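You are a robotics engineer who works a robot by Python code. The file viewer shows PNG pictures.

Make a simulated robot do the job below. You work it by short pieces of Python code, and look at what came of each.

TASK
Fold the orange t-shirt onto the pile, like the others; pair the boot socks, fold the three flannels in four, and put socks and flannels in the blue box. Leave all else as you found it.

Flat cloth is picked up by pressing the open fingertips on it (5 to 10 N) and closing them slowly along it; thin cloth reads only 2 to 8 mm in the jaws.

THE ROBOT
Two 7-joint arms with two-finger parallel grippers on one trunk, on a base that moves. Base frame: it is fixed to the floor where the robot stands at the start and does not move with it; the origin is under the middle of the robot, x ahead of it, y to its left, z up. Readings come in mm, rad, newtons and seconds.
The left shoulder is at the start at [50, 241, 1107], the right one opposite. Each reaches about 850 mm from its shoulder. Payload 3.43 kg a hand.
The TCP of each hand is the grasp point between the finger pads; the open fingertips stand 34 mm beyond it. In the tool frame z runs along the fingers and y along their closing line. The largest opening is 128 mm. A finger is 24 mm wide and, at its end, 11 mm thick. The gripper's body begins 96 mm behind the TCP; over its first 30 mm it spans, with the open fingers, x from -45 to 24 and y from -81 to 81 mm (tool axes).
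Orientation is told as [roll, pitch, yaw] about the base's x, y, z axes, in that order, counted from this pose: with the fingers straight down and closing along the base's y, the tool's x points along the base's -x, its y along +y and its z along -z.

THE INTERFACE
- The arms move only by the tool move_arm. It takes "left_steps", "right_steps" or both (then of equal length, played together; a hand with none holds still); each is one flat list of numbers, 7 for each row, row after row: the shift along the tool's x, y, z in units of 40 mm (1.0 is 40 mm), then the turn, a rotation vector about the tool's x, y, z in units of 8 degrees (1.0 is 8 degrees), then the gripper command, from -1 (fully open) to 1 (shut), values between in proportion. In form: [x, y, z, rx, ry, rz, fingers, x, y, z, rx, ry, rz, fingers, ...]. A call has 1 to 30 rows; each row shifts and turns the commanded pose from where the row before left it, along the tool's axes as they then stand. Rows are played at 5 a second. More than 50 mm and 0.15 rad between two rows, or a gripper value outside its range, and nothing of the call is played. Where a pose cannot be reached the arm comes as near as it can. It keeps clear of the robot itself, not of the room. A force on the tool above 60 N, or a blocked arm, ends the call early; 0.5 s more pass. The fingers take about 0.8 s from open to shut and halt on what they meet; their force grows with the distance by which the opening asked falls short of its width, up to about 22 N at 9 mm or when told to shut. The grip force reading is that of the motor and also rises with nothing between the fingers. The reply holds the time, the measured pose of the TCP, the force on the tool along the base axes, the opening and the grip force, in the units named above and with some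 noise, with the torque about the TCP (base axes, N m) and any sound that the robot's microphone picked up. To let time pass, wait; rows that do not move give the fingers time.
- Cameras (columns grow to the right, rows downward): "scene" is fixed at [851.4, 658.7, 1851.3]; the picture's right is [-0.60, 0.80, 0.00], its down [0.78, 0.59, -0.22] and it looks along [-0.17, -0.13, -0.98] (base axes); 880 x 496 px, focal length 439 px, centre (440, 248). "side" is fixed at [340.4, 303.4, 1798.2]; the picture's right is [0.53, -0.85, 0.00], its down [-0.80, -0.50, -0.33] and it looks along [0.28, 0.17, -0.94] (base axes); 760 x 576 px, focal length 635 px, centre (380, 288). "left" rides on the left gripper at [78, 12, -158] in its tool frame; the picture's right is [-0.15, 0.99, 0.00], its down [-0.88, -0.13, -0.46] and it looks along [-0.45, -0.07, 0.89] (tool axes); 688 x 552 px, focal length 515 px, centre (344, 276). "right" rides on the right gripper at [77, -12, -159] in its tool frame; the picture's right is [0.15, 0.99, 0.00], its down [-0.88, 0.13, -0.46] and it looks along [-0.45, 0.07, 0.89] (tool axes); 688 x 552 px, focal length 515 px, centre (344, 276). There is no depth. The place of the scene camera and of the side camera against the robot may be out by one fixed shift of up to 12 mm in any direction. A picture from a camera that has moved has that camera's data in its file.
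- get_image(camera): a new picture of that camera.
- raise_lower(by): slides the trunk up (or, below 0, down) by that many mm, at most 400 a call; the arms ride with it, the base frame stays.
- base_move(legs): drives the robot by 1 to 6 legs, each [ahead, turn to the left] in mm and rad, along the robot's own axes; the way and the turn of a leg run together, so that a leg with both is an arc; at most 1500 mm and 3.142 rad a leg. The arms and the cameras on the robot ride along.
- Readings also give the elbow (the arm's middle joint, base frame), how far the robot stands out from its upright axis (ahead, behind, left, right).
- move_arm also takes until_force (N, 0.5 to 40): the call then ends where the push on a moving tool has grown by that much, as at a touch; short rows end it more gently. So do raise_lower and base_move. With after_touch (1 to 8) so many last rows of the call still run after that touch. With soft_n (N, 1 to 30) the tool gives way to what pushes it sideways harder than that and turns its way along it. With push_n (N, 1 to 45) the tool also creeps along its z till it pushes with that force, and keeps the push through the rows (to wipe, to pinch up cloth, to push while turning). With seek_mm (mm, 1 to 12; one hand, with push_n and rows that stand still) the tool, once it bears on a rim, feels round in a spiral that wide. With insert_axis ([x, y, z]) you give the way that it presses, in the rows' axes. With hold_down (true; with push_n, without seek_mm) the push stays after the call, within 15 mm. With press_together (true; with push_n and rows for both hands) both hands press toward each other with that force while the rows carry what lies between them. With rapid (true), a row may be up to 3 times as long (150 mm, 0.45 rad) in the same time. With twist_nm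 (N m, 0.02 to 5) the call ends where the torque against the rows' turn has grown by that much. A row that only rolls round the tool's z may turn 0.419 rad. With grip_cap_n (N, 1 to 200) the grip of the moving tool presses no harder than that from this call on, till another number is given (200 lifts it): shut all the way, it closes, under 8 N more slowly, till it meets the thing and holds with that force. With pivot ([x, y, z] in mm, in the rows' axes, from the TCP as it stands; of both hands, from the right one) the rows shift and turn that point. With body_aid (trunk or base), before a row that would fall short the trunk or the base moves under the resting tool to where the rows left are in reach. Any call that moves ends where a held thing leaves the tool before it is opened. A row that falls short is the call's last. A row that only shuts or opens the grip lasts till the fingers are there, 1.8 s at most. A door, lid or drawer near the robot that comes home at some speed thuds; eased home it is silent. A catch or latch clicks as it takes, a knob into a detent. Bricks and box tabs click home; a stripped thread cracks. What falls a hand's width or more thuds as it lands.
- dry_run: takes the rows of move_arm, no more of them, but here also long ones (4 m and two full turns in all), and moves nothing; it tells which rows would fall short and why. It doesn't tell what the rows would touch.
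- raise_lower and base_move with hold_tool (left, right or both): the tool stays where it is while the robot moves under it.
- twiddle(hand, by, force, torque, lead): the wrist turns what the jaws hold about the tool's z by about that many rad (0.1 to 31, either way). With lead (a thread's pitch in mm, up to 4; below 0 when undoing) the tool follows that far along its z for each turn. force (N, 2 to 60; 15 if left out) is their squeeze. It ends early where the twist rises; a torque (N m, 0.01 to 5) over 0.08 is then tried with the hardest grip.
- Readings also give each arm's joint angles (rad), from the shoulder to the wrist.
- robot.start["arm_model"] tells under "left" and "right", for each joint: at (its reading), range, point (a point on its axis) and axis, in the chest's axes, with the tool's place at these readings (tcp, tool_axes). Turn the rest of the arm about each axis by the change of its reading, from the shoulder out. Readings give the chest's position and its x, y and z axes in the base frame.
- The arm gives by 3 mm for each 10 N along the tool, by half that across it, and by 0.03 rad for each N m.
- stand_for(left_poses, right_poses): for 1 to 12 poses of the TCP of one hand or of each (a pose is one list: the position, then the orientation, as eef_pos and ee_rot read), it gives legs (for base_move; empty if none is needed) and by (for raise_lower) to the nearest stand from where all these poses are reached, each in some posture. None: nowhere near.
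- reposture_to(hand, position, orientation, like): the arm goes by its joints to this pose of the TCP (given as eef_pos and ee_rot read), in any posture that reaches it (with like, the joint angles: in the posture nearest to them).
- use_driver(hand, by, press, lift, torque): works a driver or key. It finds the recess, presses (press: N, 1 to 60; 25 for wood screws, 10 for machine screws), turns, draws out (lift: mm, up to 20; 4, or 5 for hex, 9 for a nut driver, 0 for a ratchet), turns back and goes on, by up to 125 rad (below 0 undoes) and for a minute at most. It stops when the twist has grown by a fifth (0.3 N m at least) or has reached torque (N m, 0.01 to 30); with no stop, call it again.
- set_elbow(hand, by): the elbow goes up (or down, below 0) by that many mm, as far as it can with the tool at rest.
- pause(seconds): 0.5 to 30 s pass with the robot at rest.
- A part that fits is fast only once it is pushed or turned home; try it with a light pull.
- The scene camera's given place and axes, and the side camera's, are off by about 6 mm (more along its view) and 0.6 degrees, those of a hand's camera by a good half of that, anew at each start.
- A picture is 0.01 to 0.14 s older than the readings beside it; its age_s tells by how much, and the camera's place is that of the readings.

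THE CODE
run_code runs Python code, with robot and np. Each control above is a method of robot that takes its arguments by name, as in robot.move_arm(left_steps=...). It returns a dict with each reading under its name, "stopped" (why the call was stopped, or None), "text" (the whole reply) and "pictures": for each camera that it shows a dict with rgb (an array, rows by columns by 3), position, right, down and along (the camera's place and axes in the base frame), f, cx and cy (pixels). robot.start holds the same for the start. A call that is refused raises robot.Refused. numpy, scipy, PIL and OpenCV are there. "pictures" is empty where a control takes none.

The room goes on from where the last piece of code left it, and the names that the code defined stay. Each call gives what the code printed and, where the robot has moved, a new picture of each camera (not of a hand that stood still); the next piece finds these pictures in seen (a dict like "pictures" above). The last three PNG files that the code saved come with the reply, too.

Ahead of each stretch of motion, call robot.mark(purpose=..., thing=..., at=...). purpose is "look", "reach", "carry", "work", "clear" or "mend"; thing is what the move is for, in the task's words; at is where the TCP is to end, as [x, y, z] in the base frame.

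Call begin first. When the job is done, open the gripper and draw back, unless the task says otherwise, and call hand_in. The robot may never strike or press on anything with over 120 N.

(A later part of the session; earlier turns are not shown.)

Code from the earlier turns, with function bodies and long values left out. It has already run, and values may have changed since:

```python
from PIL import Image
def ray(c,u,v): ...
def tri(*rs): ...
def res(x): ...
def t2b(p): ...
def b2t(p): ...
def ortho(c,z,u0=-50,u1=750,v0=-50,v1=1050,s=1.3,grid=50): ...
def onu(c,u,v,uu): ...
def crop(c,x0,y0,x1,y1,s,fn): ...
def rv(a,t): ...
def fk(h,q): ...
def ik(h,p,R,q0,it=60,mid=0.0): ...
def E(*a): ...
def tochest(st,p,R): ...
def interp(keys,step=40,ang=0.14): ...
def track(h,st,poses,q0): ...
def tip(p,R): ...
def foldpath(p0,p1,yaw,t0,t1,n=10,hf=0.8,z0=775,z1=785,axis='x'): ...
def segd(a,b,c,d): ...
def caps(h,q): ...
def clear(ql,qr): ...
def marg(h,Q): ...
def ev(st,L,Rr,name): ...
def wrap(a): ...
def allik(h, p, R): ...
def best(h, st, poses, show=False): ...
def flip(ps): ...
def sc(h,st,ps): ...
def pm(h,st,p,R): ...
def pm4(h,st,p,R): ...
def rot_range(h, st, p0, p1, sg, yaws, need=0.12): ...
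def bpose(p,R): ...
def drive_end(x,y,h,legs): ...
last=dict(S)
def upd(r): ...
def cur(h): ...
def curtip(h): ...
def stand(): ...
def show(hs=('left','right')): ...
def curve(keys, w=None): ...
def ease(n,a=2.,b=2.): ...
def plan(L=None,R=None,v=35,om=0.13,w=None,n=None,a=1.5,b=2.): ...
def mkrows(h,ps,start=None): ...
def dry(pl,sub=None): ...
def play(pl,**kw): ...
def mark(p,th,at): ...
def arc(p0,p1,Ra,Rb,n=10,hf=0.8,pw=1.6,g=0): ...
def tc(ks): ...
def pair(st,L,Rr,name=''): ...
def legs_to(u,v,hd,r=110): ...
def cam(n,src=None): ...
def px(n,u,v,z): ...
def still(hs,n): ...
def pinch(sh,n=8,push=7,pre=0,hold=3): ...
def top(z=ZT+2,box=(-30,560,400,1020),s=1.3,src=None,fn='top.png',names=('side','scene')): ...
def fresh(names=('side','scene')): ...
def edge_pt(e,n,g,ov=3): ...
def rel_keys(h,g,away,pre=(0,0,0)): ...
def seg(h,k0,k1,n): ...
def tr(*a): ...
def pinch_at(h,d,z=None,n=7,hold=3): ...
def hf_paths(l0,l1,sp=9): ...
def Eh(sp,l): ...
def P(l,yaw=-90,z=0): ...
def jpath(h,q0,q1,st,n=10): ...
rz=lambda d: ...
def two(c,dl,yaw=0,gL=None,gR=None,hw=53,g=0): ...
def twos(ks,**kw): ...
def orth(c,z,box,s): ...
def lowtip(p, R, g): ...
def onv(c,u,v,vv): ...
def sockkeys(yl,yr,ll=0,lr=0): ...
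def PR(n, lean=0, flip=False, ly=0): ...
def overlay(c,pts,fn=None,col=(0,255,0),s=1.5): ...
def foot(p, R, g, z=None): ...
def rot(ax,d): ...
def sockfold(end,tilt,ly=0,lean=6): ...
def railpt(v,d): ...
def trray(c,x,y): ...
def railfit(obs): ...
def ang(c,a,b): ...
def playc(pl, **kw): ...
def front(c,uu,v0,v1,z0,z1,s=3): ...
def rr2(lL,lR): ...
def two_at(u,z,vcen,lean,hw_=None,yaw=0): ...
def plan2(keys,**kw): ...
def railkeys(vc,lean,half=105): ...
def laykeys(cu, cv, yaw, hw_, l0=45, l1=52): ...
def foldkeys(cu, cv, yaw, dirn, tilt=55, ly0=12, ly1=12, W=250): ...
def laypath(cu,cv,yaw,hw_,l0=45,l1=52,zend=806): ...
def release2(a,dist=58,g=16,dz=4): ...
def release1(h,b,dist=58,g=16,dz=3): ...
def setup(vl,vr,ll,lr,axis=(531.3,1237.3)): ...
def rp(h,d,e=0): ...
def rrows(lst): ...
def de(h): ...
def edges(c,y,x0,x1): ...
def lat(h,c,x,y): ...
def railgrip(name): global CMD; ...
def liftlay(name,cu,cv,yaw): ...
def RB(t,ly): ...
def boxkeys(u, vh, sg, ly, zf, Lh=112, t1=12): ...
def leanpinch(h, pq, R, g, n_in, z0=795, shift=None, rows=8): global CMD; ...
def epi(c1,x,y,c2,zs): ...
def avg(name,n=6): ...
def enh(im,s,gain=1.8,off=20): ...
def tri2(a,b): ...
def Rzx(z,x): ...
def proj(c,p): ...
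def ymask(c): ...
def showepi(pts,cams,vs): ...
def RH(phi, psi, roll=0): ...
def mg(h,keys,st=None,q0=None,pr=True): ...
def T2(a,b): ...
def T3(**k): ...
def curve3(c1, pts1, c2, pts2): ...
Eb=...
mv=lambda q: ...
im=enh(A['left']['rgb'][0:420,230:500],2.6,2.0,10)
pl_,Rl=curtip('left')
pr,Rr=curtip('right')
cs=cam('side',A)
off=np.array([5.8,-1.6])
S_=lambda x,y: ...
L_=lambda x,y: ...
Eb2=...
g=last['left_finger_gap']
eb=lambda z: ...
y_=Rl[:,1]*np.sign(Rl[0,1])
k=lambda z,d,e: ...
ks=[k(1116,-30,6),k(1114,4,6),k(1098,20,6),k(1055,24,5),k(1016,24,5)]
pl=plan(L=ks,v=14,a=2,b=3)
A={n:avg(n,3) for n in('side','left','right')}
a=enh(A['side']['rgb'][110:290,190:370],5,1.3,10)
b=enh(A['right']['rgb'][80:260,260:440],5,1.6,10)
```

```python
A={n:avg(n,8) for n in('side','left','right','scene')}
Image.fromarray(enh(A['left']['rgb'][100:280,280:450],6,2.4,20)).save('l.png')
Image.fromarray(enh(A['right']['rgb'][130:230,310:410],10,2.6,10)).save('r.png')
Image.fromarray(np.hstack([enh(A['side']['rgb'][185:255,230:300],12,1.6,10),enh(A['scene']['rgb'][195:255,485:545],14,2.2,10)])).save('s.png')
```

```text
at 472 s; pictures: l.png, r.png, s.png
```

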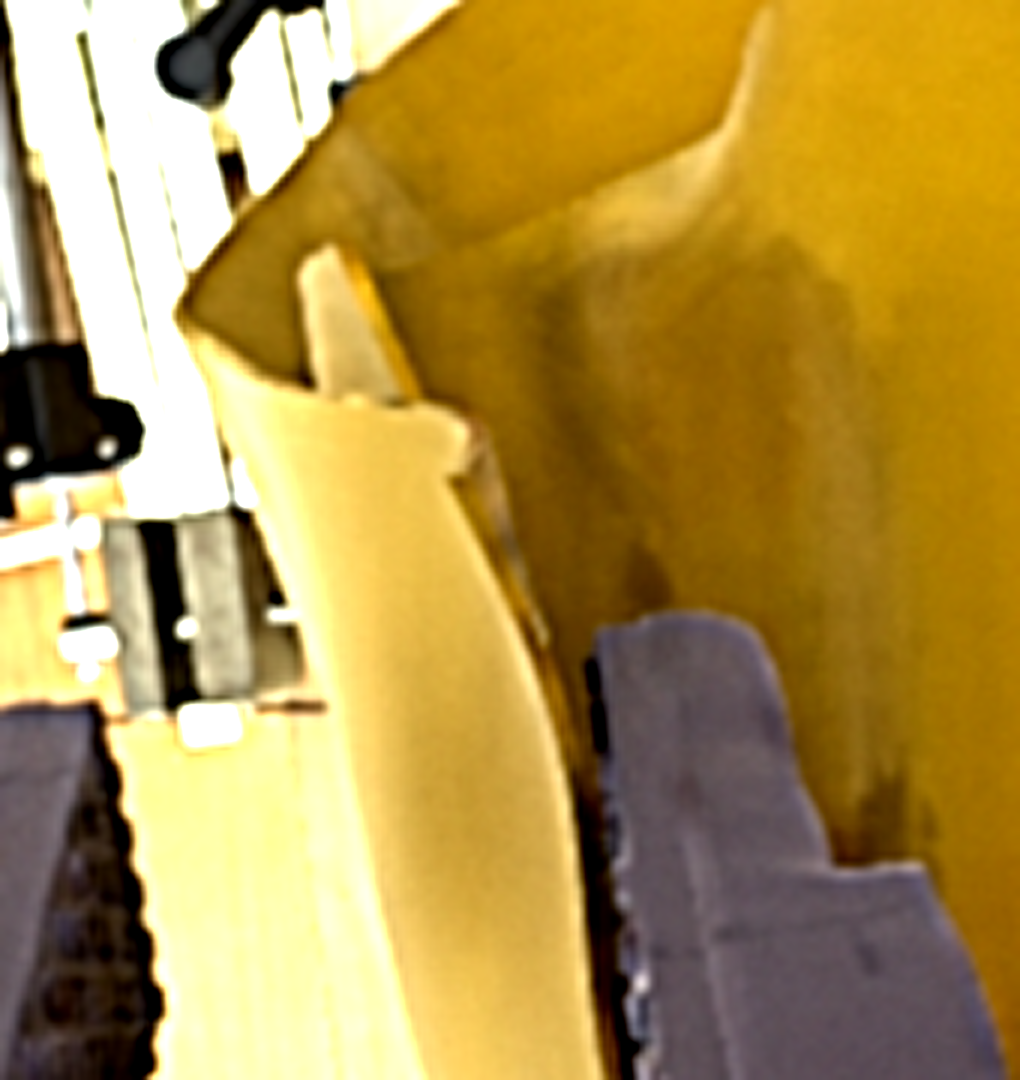

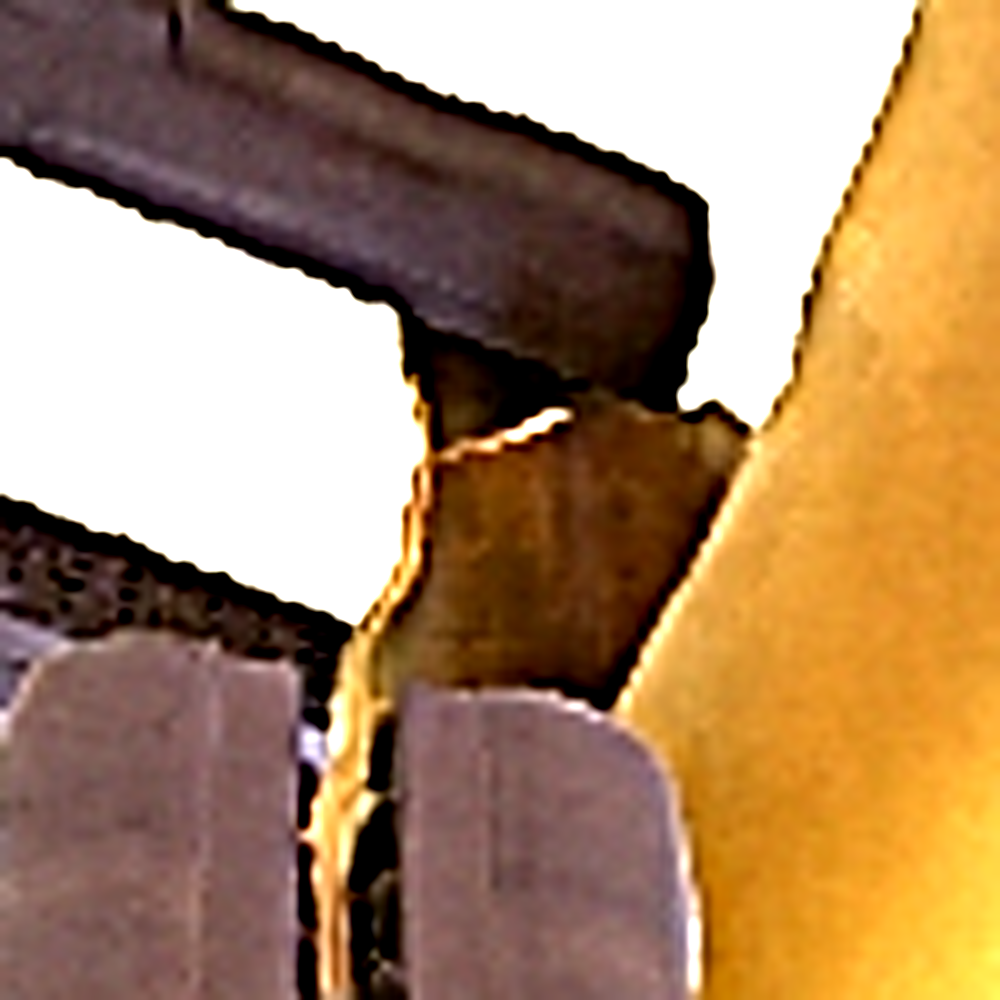

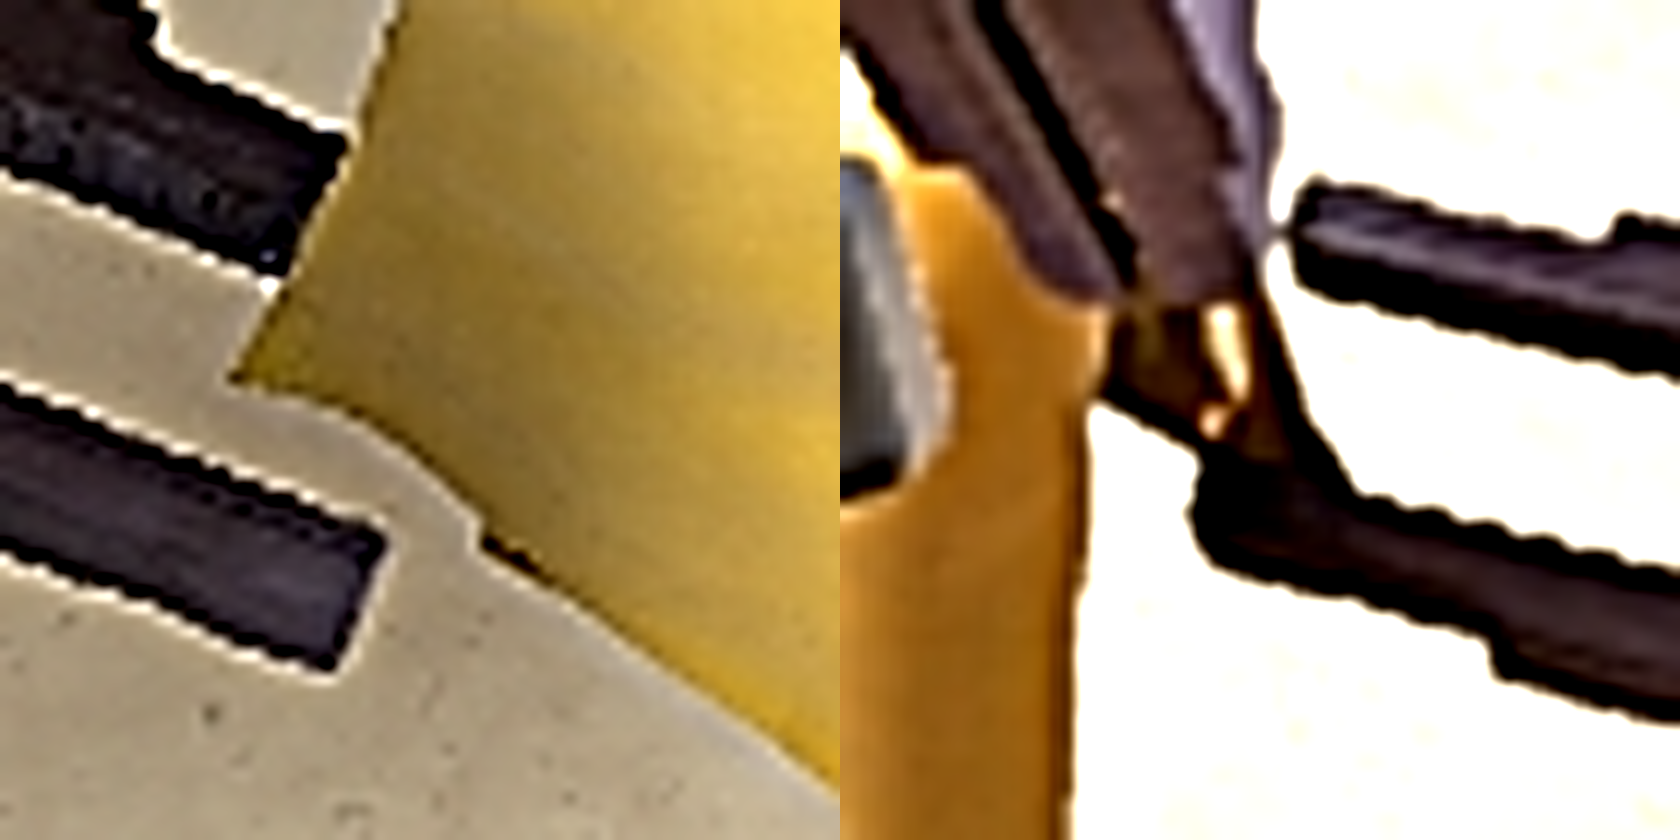

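```python
pl_,Rl=curtip('left');cs=cam('side',A)
print('outer tip pred',[proj(cs,pl_-y_*a+Rl[:,0]*b).round(1) for a in(15.7,26.7) for b in(-12,12)],'seen',(230+387/12,185+538/12),(230+335/12,185+678/12))
off=np.array([4.2,-3.2])
def TT(l,s):
    p,e=tri(ray(A['left'],*l),ray(cs,*(np.array(s)-off)));p=b2t(p);print(p.round(1),e,'tool',(Rl.T@(p-pl_)).round(1));return p
C3=TT((358.3,170.8),(249,216.7));C2=TT((335,140.5),(270,230.4))
R_=lambda x,y:(310+x/10,130+y/10)
L_=lambda x,y:(280+x/6,100+y/6)
for nm,pts in(('a',[R_(440,458),R_(500,440),R_(570,410),R_(715,402)]),('b',[R_(400,305),R_(425,400)])):
    o=curve3(A['right'],pts,A['left'],[L_(330,243),L_(420,400),L_(480,430),L_(510,540),L_(550,640),L_(585,780),L_(620,1080),(395,330),(400,400)]);print(nm,[(Rl.T@(p-pl_)).round(1) for p in o])
im=overlay(A['right'],foot(pl_,Rl,31.4)+[C2,C3],s=5);Image.fromarray(im[500:1200,1400:2100]).save('r.png')
```

```text
outer tip pred [array([258.5, 231.2]), array([256.4, 236.5]), array([255.8, 238.4]), array([253.8, 243.6])] seen (262.25, 229.83333333333334) (257.9166666666667, 241.5)
[263.6 652.7 986. ] [0.9, 0.9] tool [ 31.    8.9 -23.4]
[252.  622.6 972. ] [0.3, 0.3] tool [34.5  1.6 10.9]
[ 265.8  630.6 1037.4] [0.0, 0.0]
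[ 264.8  629.2 1025.5] [0.0, 0.0]
[ 264.7  627.4 1012.3] [0.0, 0.0]
[260.7 621.6 985.4] [0.4, 0.4]
a [array([-24.5,  14.3, -18.7]), array([-13.7,  13.4, -13.6]), array([-1.7, 13.6, -7.8]), array([21.9, 10.3,  6.6])]
[257.8 651.5 975.3] [0.0, 0.0]
[ 265.6  635.8 1024.5] [0.0, 0.0]
b [array([ 40.6,   3.3, -18.1]), array([-10.7,  13.4, -19.6])]
Traceback (most recent call last):
  File "code183", line 11, in <module>
    im=overlay(A['right'],foot(pl_,Rl,31.4)+[C2,C3],s=5);Image.fromarray(im[500:1200,1400:2100]).save('r.png')
                                                         ~~~~~~~~~~~~~~~^^^^^^^^^^^^^^^^^^^^^^^^
TypeError: Cannot handle this data type: (1, 1, 3), <f8
at 472 s; pictures: none, as the robot has not moved
```

```python
p1=pl_+Rl@np.array([18,-16,-2.])
pl=plan(L=[(p1,Rl,14)],v=7,a=1.5,b=1.5);mark('mend','yellow flannel',tip(p1,Rl)[0]);play(pl);show(['left'])
A={n:avg(n,6) for n in('side','left','right','scene')}
Image.fromarray(enh(A['left']['rgb'][100:280,270:440],6,2.4,20)).save('l.png')
Image.fromarray(enh(A['right']['rgb'][140:240,310:410],10,2.6,10)).save('r.png')
Image.fromarray(np.hstack([enh(A['side']['rgb'][195:265,230:300],12,1.6,10),enh(A['scene']['rgb'][195:255,485:545],14,2.2,10)])).save('s.png')
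```

```text
["left joints allow a turn about the tool's z of: [1.92, -4.712]"]
miss {'left': [-1.5, -0.0, 0.7]}
t 473.5 stopped None stand [-196.11  646.77   -1.91 1221.  ]
  left tip [234.01 632.06 992.44] z [-0.13 -0.94 -0.31] x [ 0.05  0.31 -0.95] F [ 6.7 -0.7  4.5] gap 15.5 gf 0.0 q [ 0.72  0.74 -0.86  1.72  2.1  -1.04 -1.22]
at 474 s; pictures: scene, left, side, l.png, r.png, s.png
```

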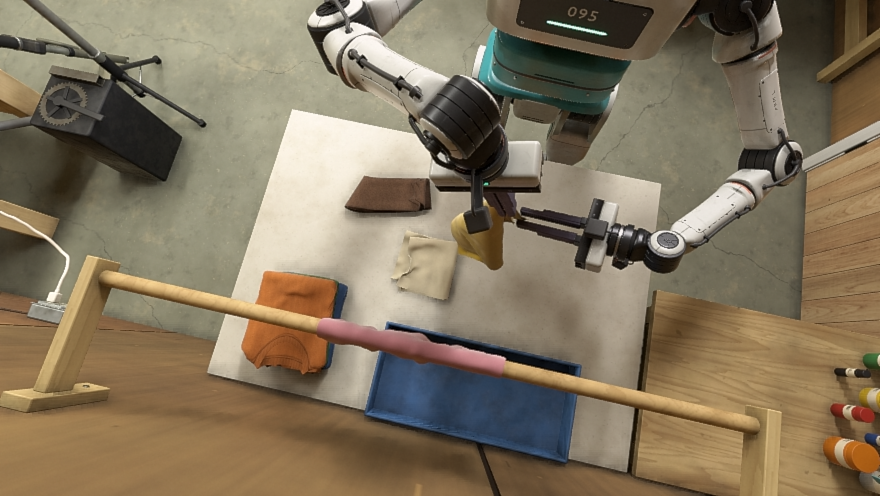

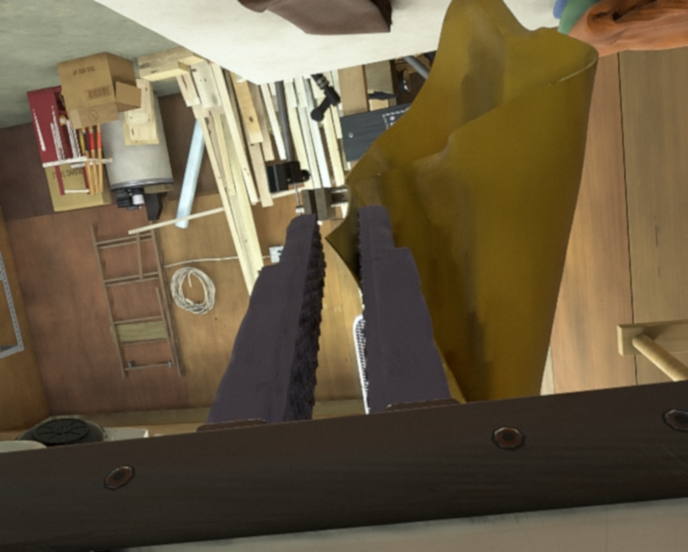

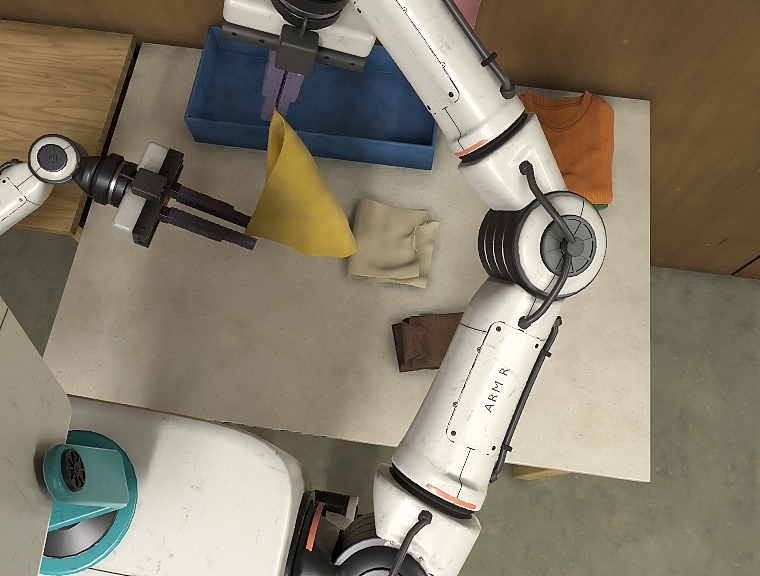

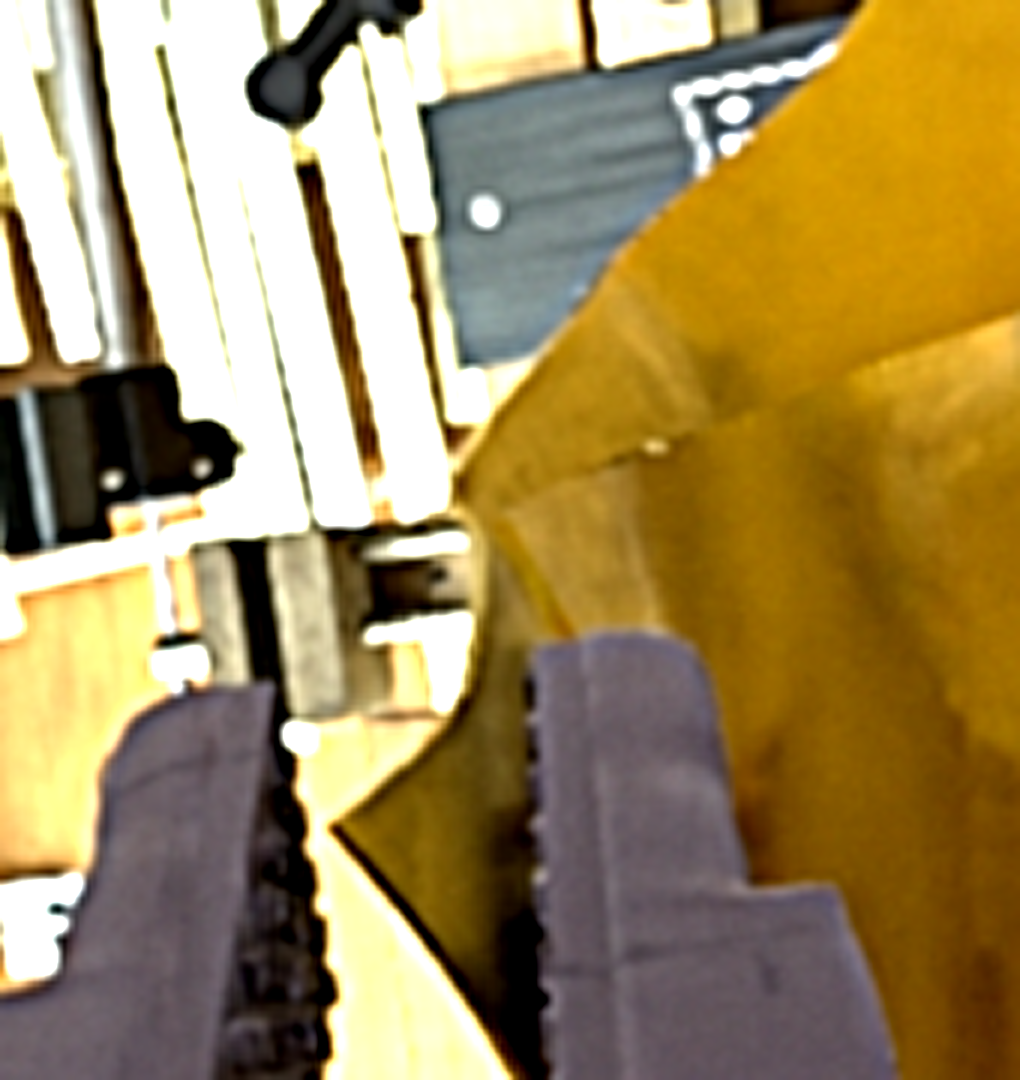

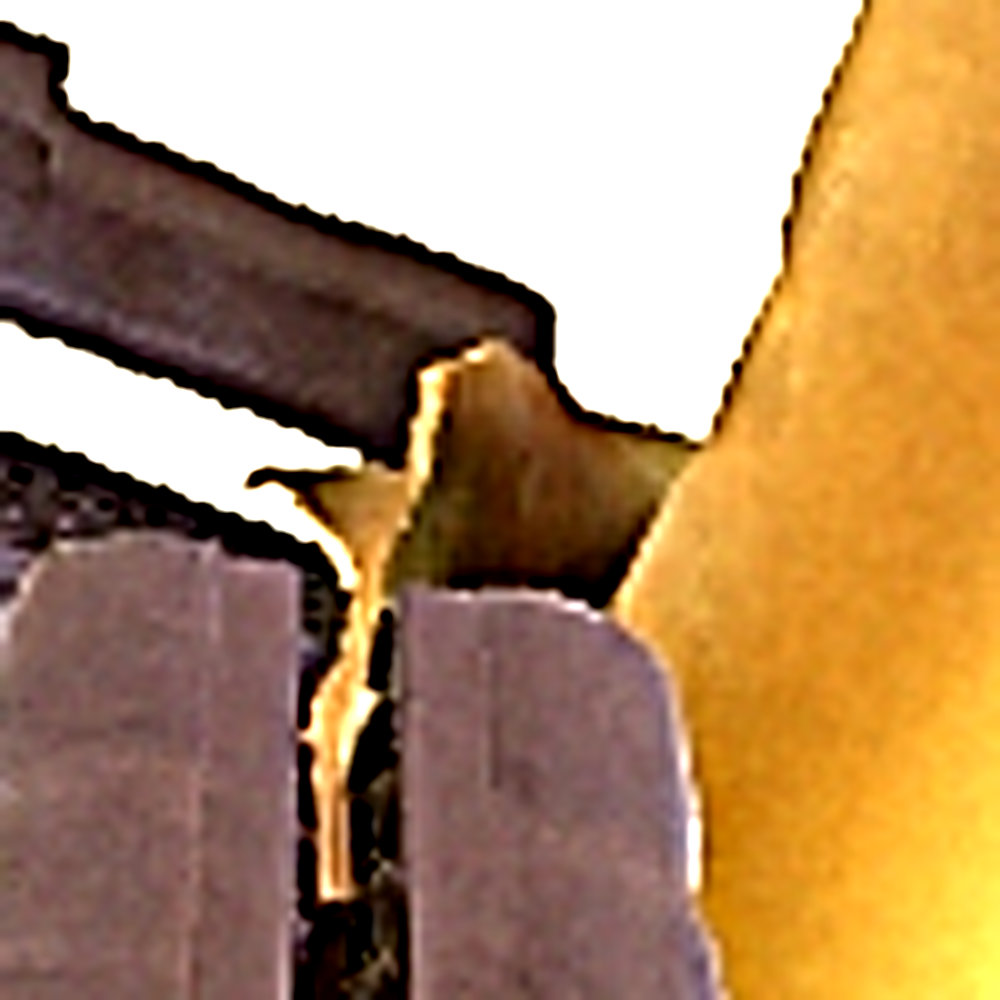

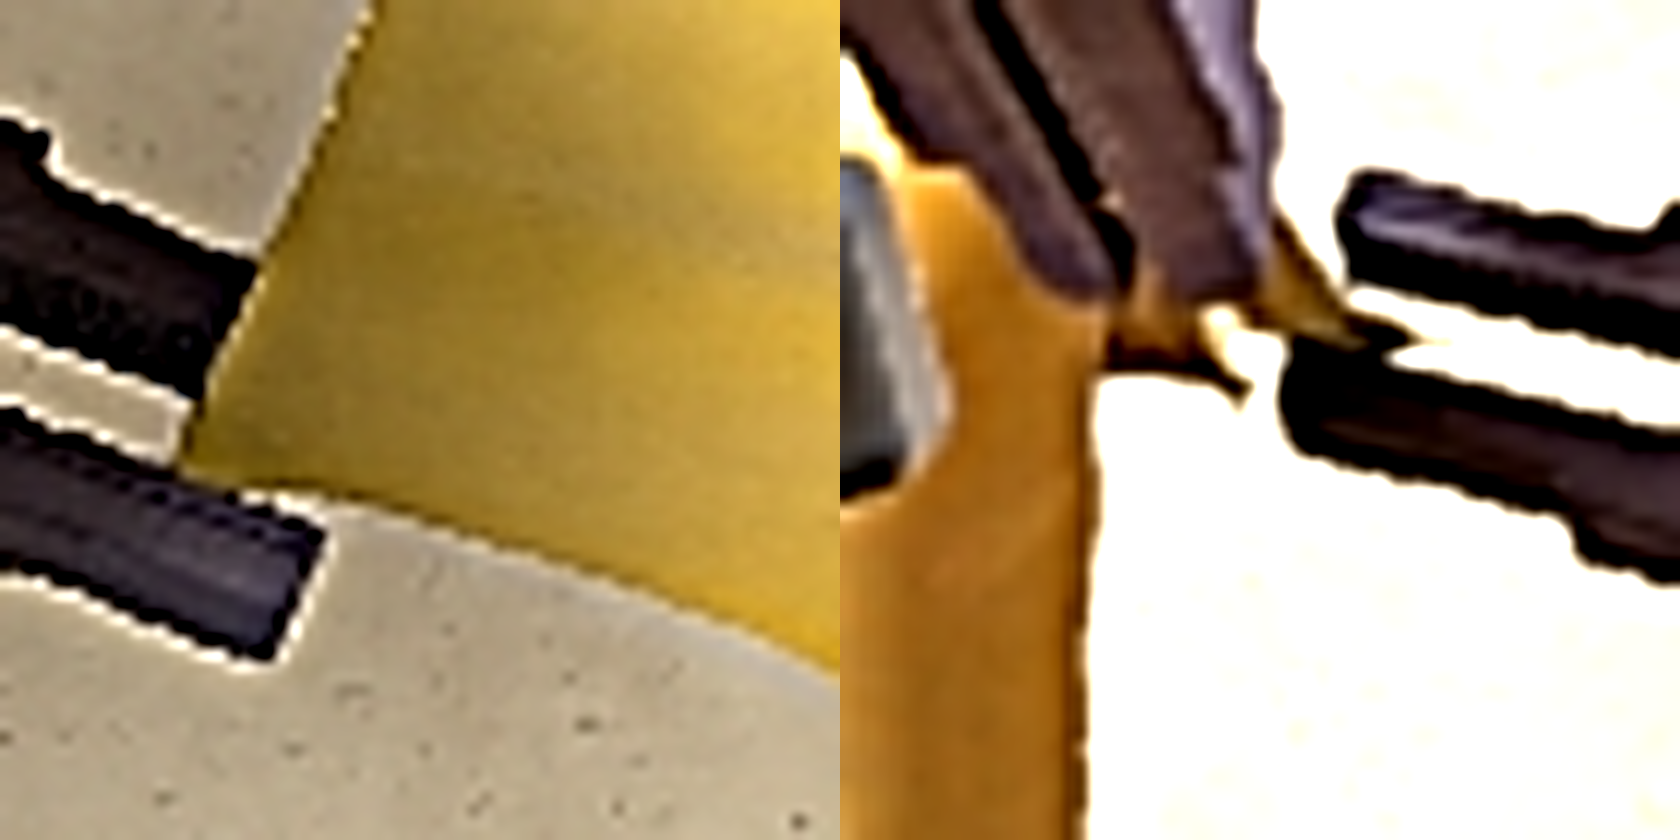

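```python
pl_,Rl=curtip('left');cs=cam('side',A)
print('outer tip pred',proj(cs,pl_-y_*7.7+Rl[:,0]*-12).round(1),'seen',(230+327/12,195+535/12))
C3=TT((325,238),(244.7,234.2))
p,e=tri(ray(A['left'],325,238),ray(A['right'],310+25,140+48.5));print(Rl.T@(b2t(p)-pl_),e)
```

```text
outer tip pred [253.3 240.6] seen (257.25, 239.58333333333334)
[231.8 651.4 992.4] [0.9, 0.9] tool [  5.9  -4.9 -17.9]
[  8.4   -3.56 -21.34] [1.9, 1.9]
at 474 s; pictures: none, as the robot has not moved
```

```python
p1=pl_+Rl@np.array([-4,0,2.])
mark('mend','yellow flannel',tip(p1,Rl)[0]);play({'left':[(p1,Rl,8),(p1,Rl,0)]});show(['left'])
cv=695
kL=[(np.array([268,715,1075.]),Rzx([.02,-.78,-.62],[0,.6,-.8]),0),(np.array([318,cv+116,1115.]),P(14,-90),0)]
kR=[(np.array([305,582,1185.]),rz(42)@P(16,90),0),(np.array([318,cv-116,1115.]),P(14,90),0)]
pl=plan(L=kL,R=kR,v=22,om=0.11,w=[1,1.1],a=2,b=4)
print([round(np.linalg.norm(a[0]-b[0])) for a,b in zip(pl['left'],pl['right'])])
st=stand();Ql,_=track('left',st,tc(pl['left']),last['left_joint angles']);Qr,_=track('right',st,tc(pl['right']),last['right_joint angles'])
print('clear',[round(clear(a,b)) for a,b in zip(Ql,Qr)],Ql[-1],Qr[-1]);d=dry(pl)
```

```text
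["left joints allow a turn about the tool's z of: [1.92, -4.712]"]
miss {'left': [0.9, -0.4, 0.2]}
t 474.4 stopped None stand [-196.11  646.77   -1.91 1221.  ]
  left tip [234.43 628.58 995.84] z [-0.13 -0.94 -0.31] x [ 0.05  0.31 -0.95] F [ 6.73 -1.37  3.9 ] gap 2.0 gf 21.9 q [ 0.72  0.73 -0.86  1.72  2.1  -1.04 -1.2 ]
[219, 212, 203, 195, 188, 183, 179, 176, 176, 177, 179, 182, 186, 191, 197, 205, 213, 221, 227, 231, 232]
clear [175, 169, 161, 153, 146, 141, 137, 135, 134, 135, 137, 139, 142, 146, 151, 158, 160, 152, 142, 135, 132] [ 2.09  0.69 -1.76  1.72  1.78 -1.53 -0.53] [ 2.06  0.32 -1.73  1.52  1.81 -1.49 -0.43]
dry 21 rows: every row is in reach
at 475 s; pictures: scene, left, side
```

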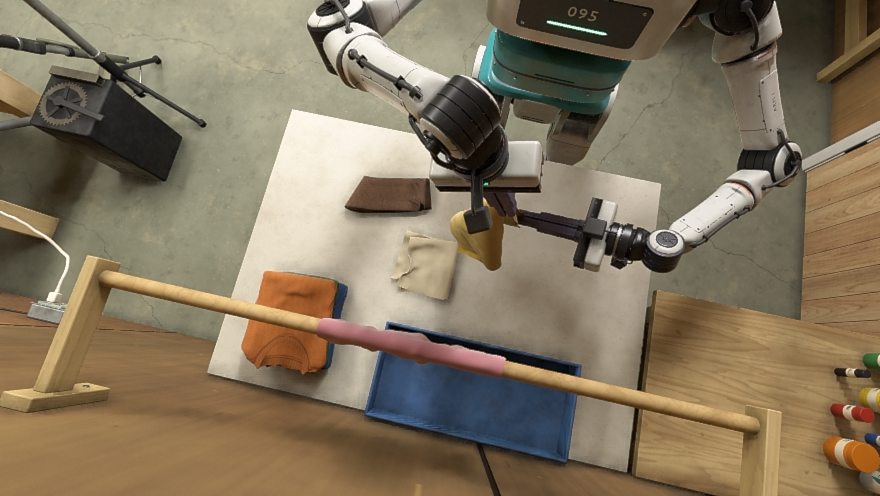

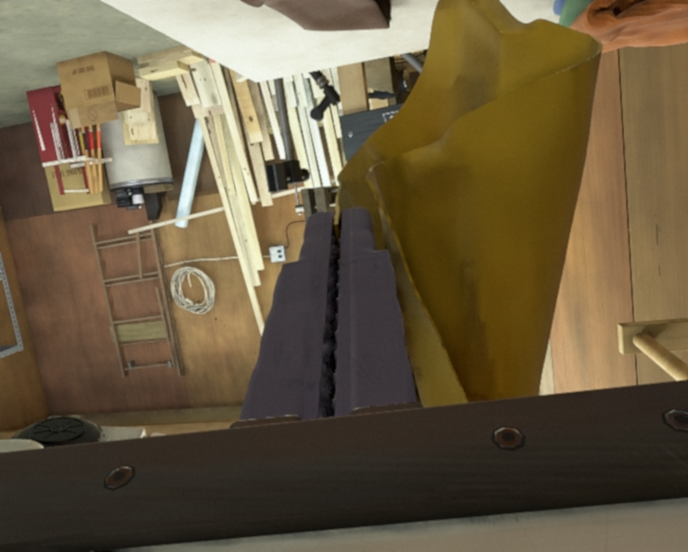

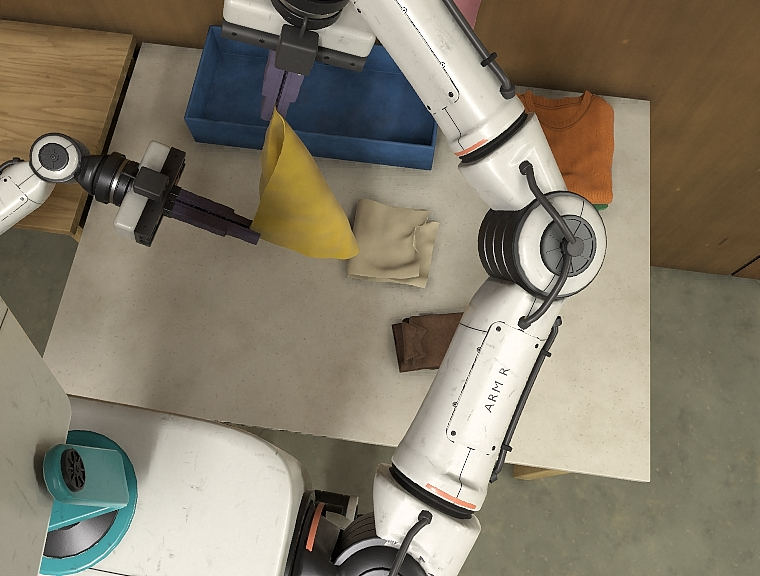

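```python
mark('mend','yellow flannel',tip(*kL[-1][:2])[0]);play(pl);show()
```

```text
["left joints allow a turn about the tool's z of: [2.443, -3.491]", "right joints allow a turn about the tool's z of: [3.316, -2.443]"]
miss {'left': [-0.1, 0.1, -0.5], 'right': [0.5, -0.1, 0.2]}
t 479.7 stopped None stand [-196.11  646.77   -1.91 1222.2 ]
  left tip [ 317.85  811.12 1114.47] z [ 0.24  0.   -0.97] x [-0.  1.  0.] F [ 1.41 -0.52 -0.2 ] gap 2.0 gf 22.3 q [ 1.76  0.68 -1.33  1.74  1.57 -1.8  -0.49]
  right tip [ 318.54  578.93 1115.24] z [ 0.25  0.   -0.97] x [ 0.01 -1.   -0.  ] F [ 0.39  2.34 -1.2 ] gap 2.1 gf 8.1 q [ 1.89  0.34 -1.49  1.54  1.64 -1.66 -0.4 ]
at 480 s; pictures: scene, right, left, side
```

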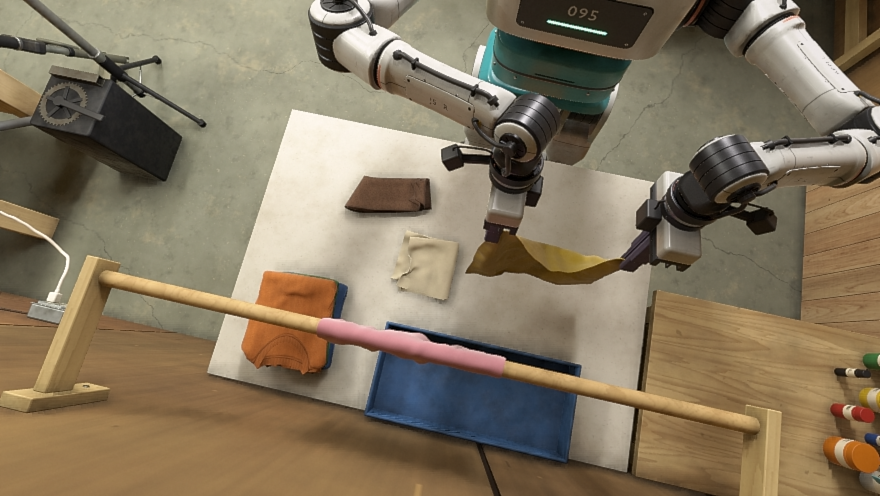

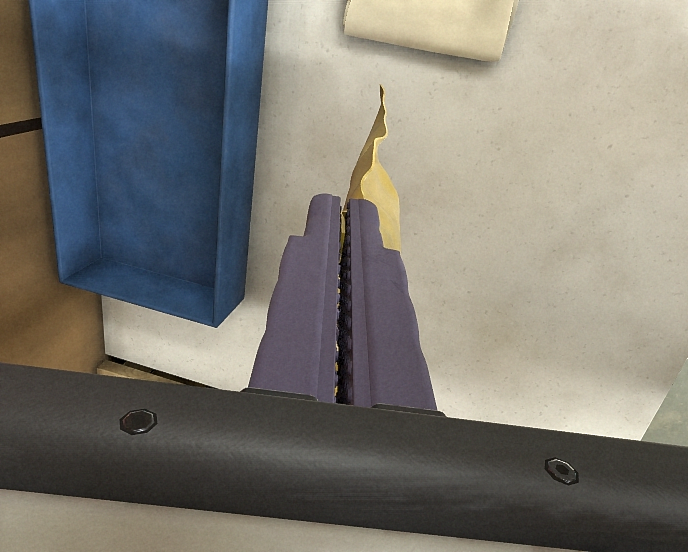

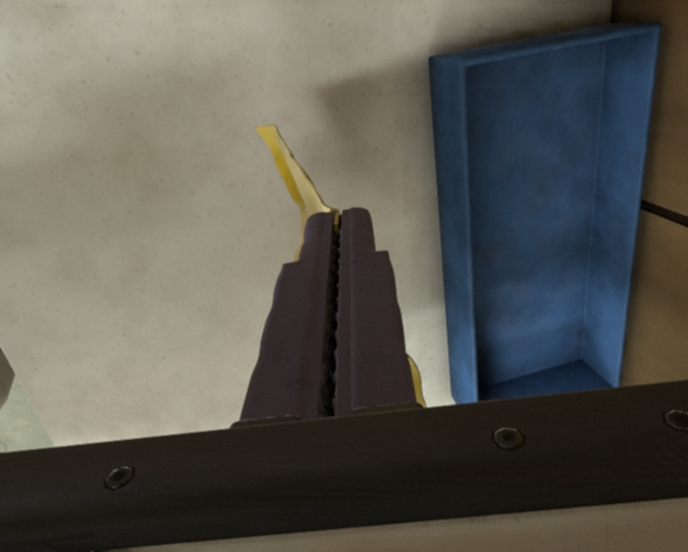

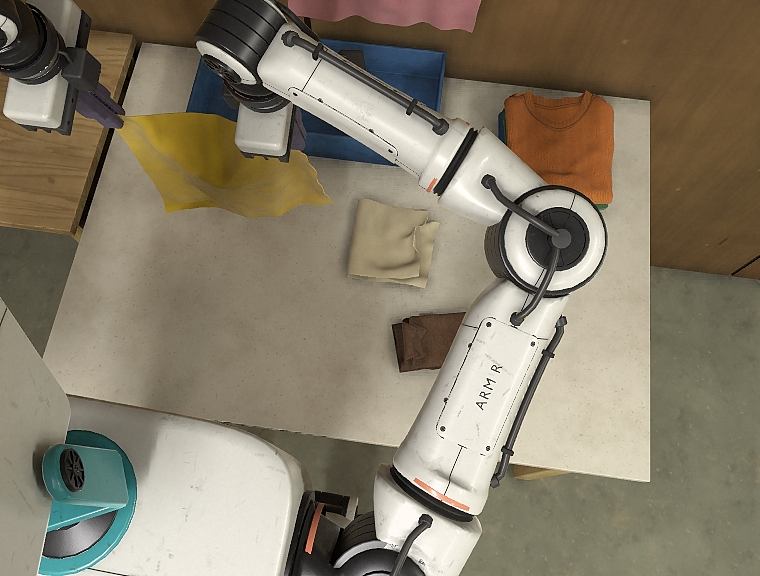

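```python
A={n:avg(n,5) for n in('side','left','right','scene')}
Image.fromarray(np.vstack([enh(A['side']['rgb'][90:230,100:350],5,1.3,10),enh(A['scene']['rgb'][215:300,450:650],6.25,1.6,10)])).save('s.png')
off=np.array([4.2,-2.5]);cs=cam('side',A)
for s,h,q in(((332,203.5),'right',(381,85)),((166,212),'left',(257,127))):
    p,e=tri(ray(cs,*(np.array(s)-off)),ray(A[h],*q));print(b2t(p).round(1),e)
p,e=tri(ray(cam('scene',A),467,273),ray(A['right'],381,85));print(b2t(p),e)
```

```text
[352.1 552.3 879.1] [4.1, 4.1]
[303.3 819.4 876.4] [2.1, 2.1]
[353.35 548.69 875.21] [0.0, 0.0]
at 481 s; pictures: s.png
```

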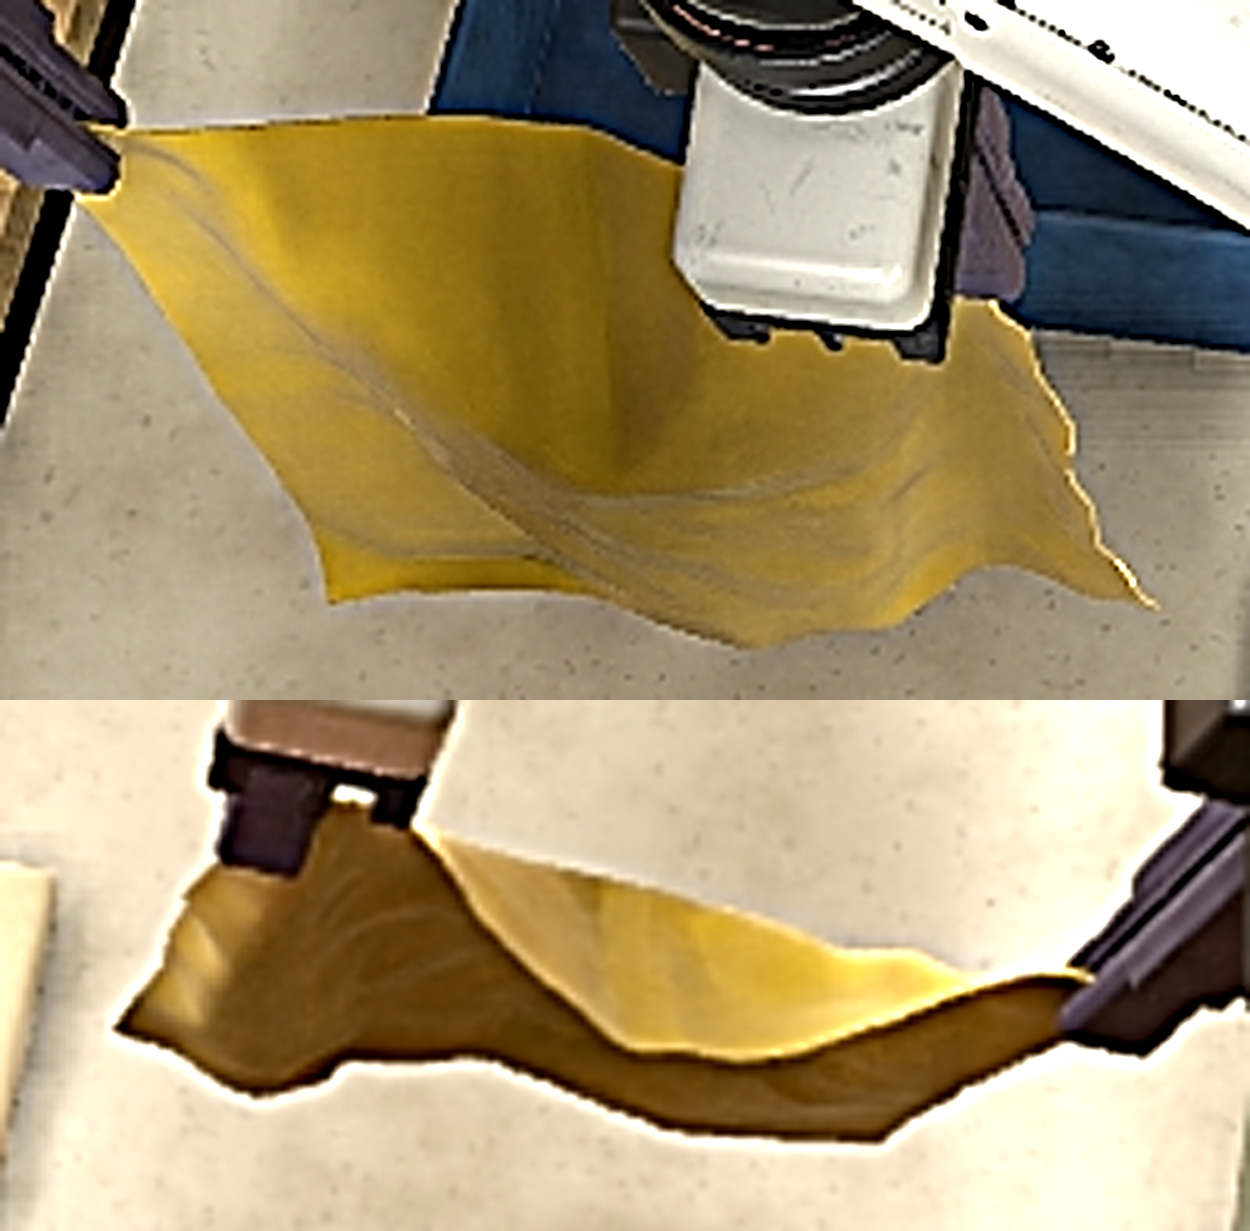

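```python
hw=126.5;cv=697
W=[(342,1062,18),(318,1005,24),(256,950,26),(196,906,18),(215,890,4),(262,856,-8)]
ks=[two_at(u,z,cv,l,hw) for u,z,l in W]
pl=plan2(ks,v=24,om=0.1,w=[70,62,82,80,55,65],a=2,b=2)
ke=two_at(305,798,cv,-15,hw)
for i,h in enumerate(('left','right')): mg(h,[curtip(h)]+[k[i][:2] for k in ks]+[ke[i][:2]])
d=dry(pl)
if 'every row' in d['text']:
    mark('work','yellow flannel',tip(*ks[-1][0][:2])[0]);play(pl);show()
    top(box=(100,480,500,900),s=2)
```

```text
left margin 0.14 joint (np.int64(9), np.int64(3)) of 16 err [0.13 0.  ] qend [ 1.32  0.45 -1.69  1.09  1.64 -1.47 -0.9 ]
right margin 0.34 joint (np.int64(9), np.int64(3)) of 16 err [0.02 0.  ] qend [ 1.32  0.06 -1.7   0.79  1.66 -1.49 -0.88]
dry 22 rows: every row is in reach
["left joints allow a turn about the tool's z of: [2.269, -3.665]", "right joints allow a turn about the tool's z of: [3.491, -2.443]"]
miss {'left': [0.8, -0.7, -0.1], 'right': [-1.5, 0.4, -0.5]}
t 485.9 stopped None stand [-196.11  646.77   -1.91 1221.4 ]
  left tip [262.77 822.82 855.9 ] z [-0.13  0.   -0.99] x [-0.  1.  0.] F [ 0.57 -0.69  2.2 ] gap 2.0 gf 21.8 q [ 1.33  0.68 -1.54  1.63  1.49 -1.53 -0.59]
  right tip [260.5  570.92 855.46] z [-0.14  0.   -0.99] x [-0. -1.  0.] F [-2.18  1.74 -0.5 ] gap 2.1 gf 7.6 q [ 1.45  0.31 -1.71  1.42  1.61 -1.45 -0.5 ]
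at 486 s; pictures: scene, right, left, side, top.png
```

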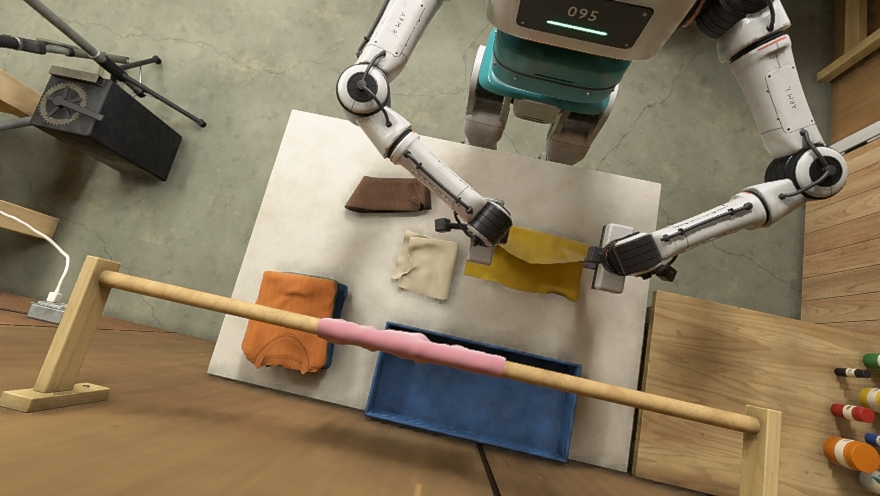

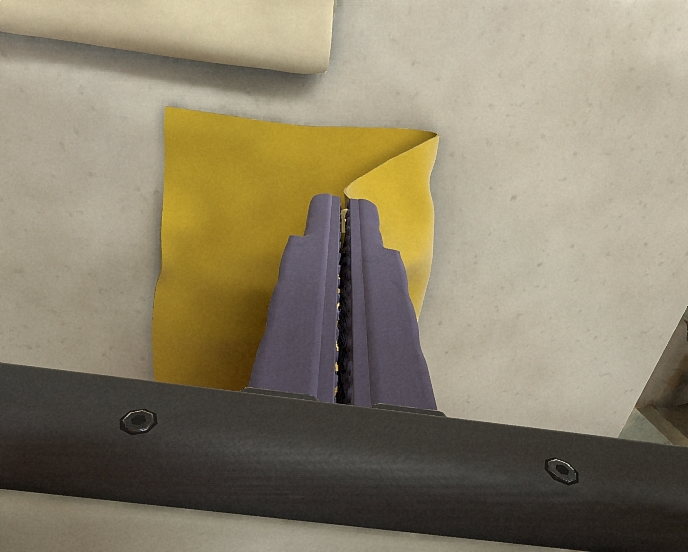

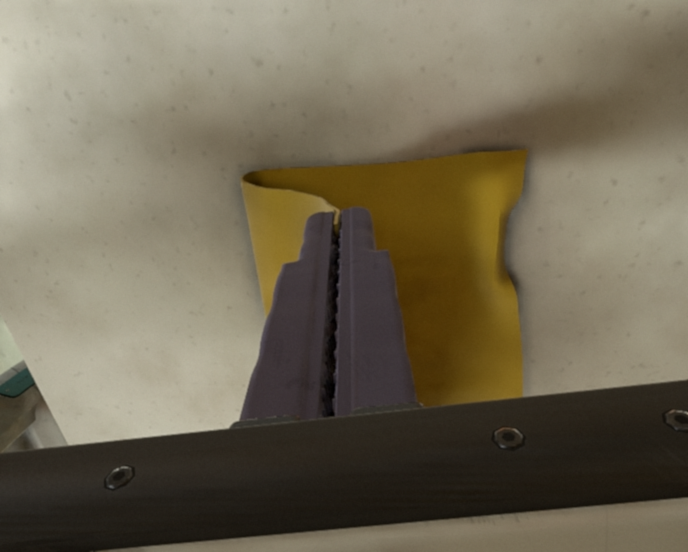

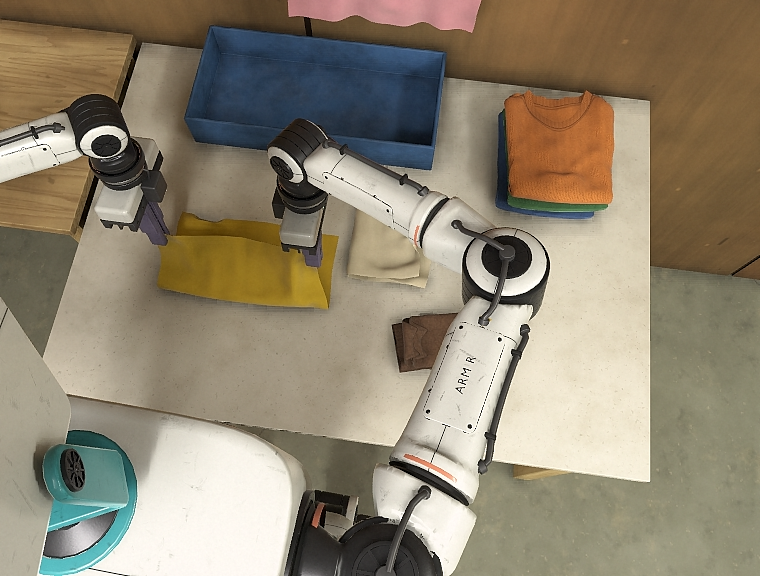

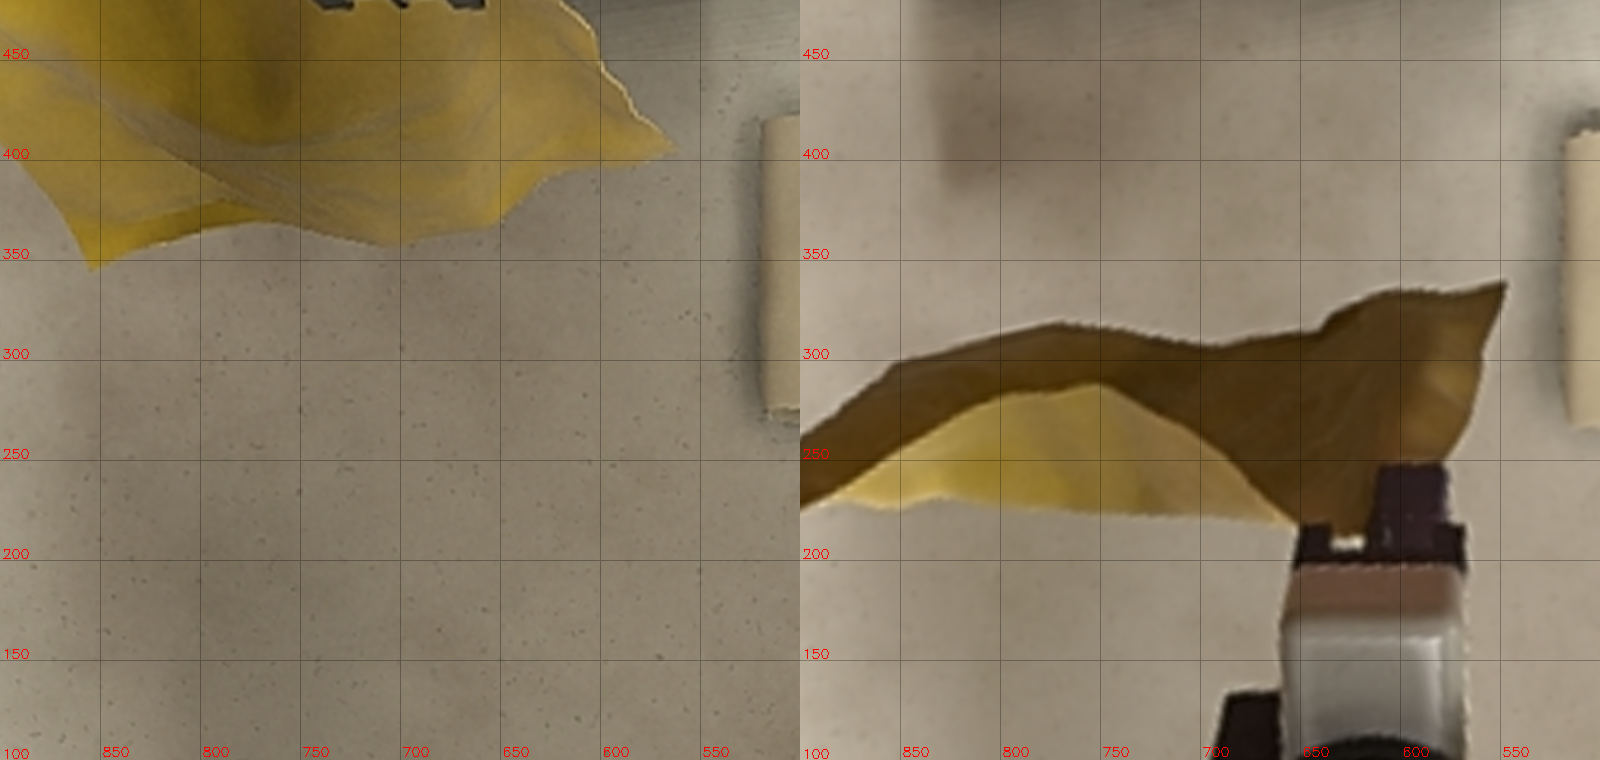

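```python
for h,qs in(('left',[(528,149),(522,390),(243,178),(400,163)]),('right',[(164,106),(153,380),(438,134),(300,125)])):
    print(h,[px(h,*q,781).round(1) for q in qs])
top(box=(100,480,500,900),s=2)
```

```text
left [array([346.7, 827.9, 781. ]), array([345.5, 675.5, 781. ]), array([197.7, 828.8, 781. ]), array([283.4, 827.8, 781. ])]
right [array([340.5, 545.3, 781. ]), array([349.4, 710.4, 781. ]), array([203.2, 543.1, 781. ]), array([275.5, 546.7, 781. ])]
at 486 s; pictures: top.png
```

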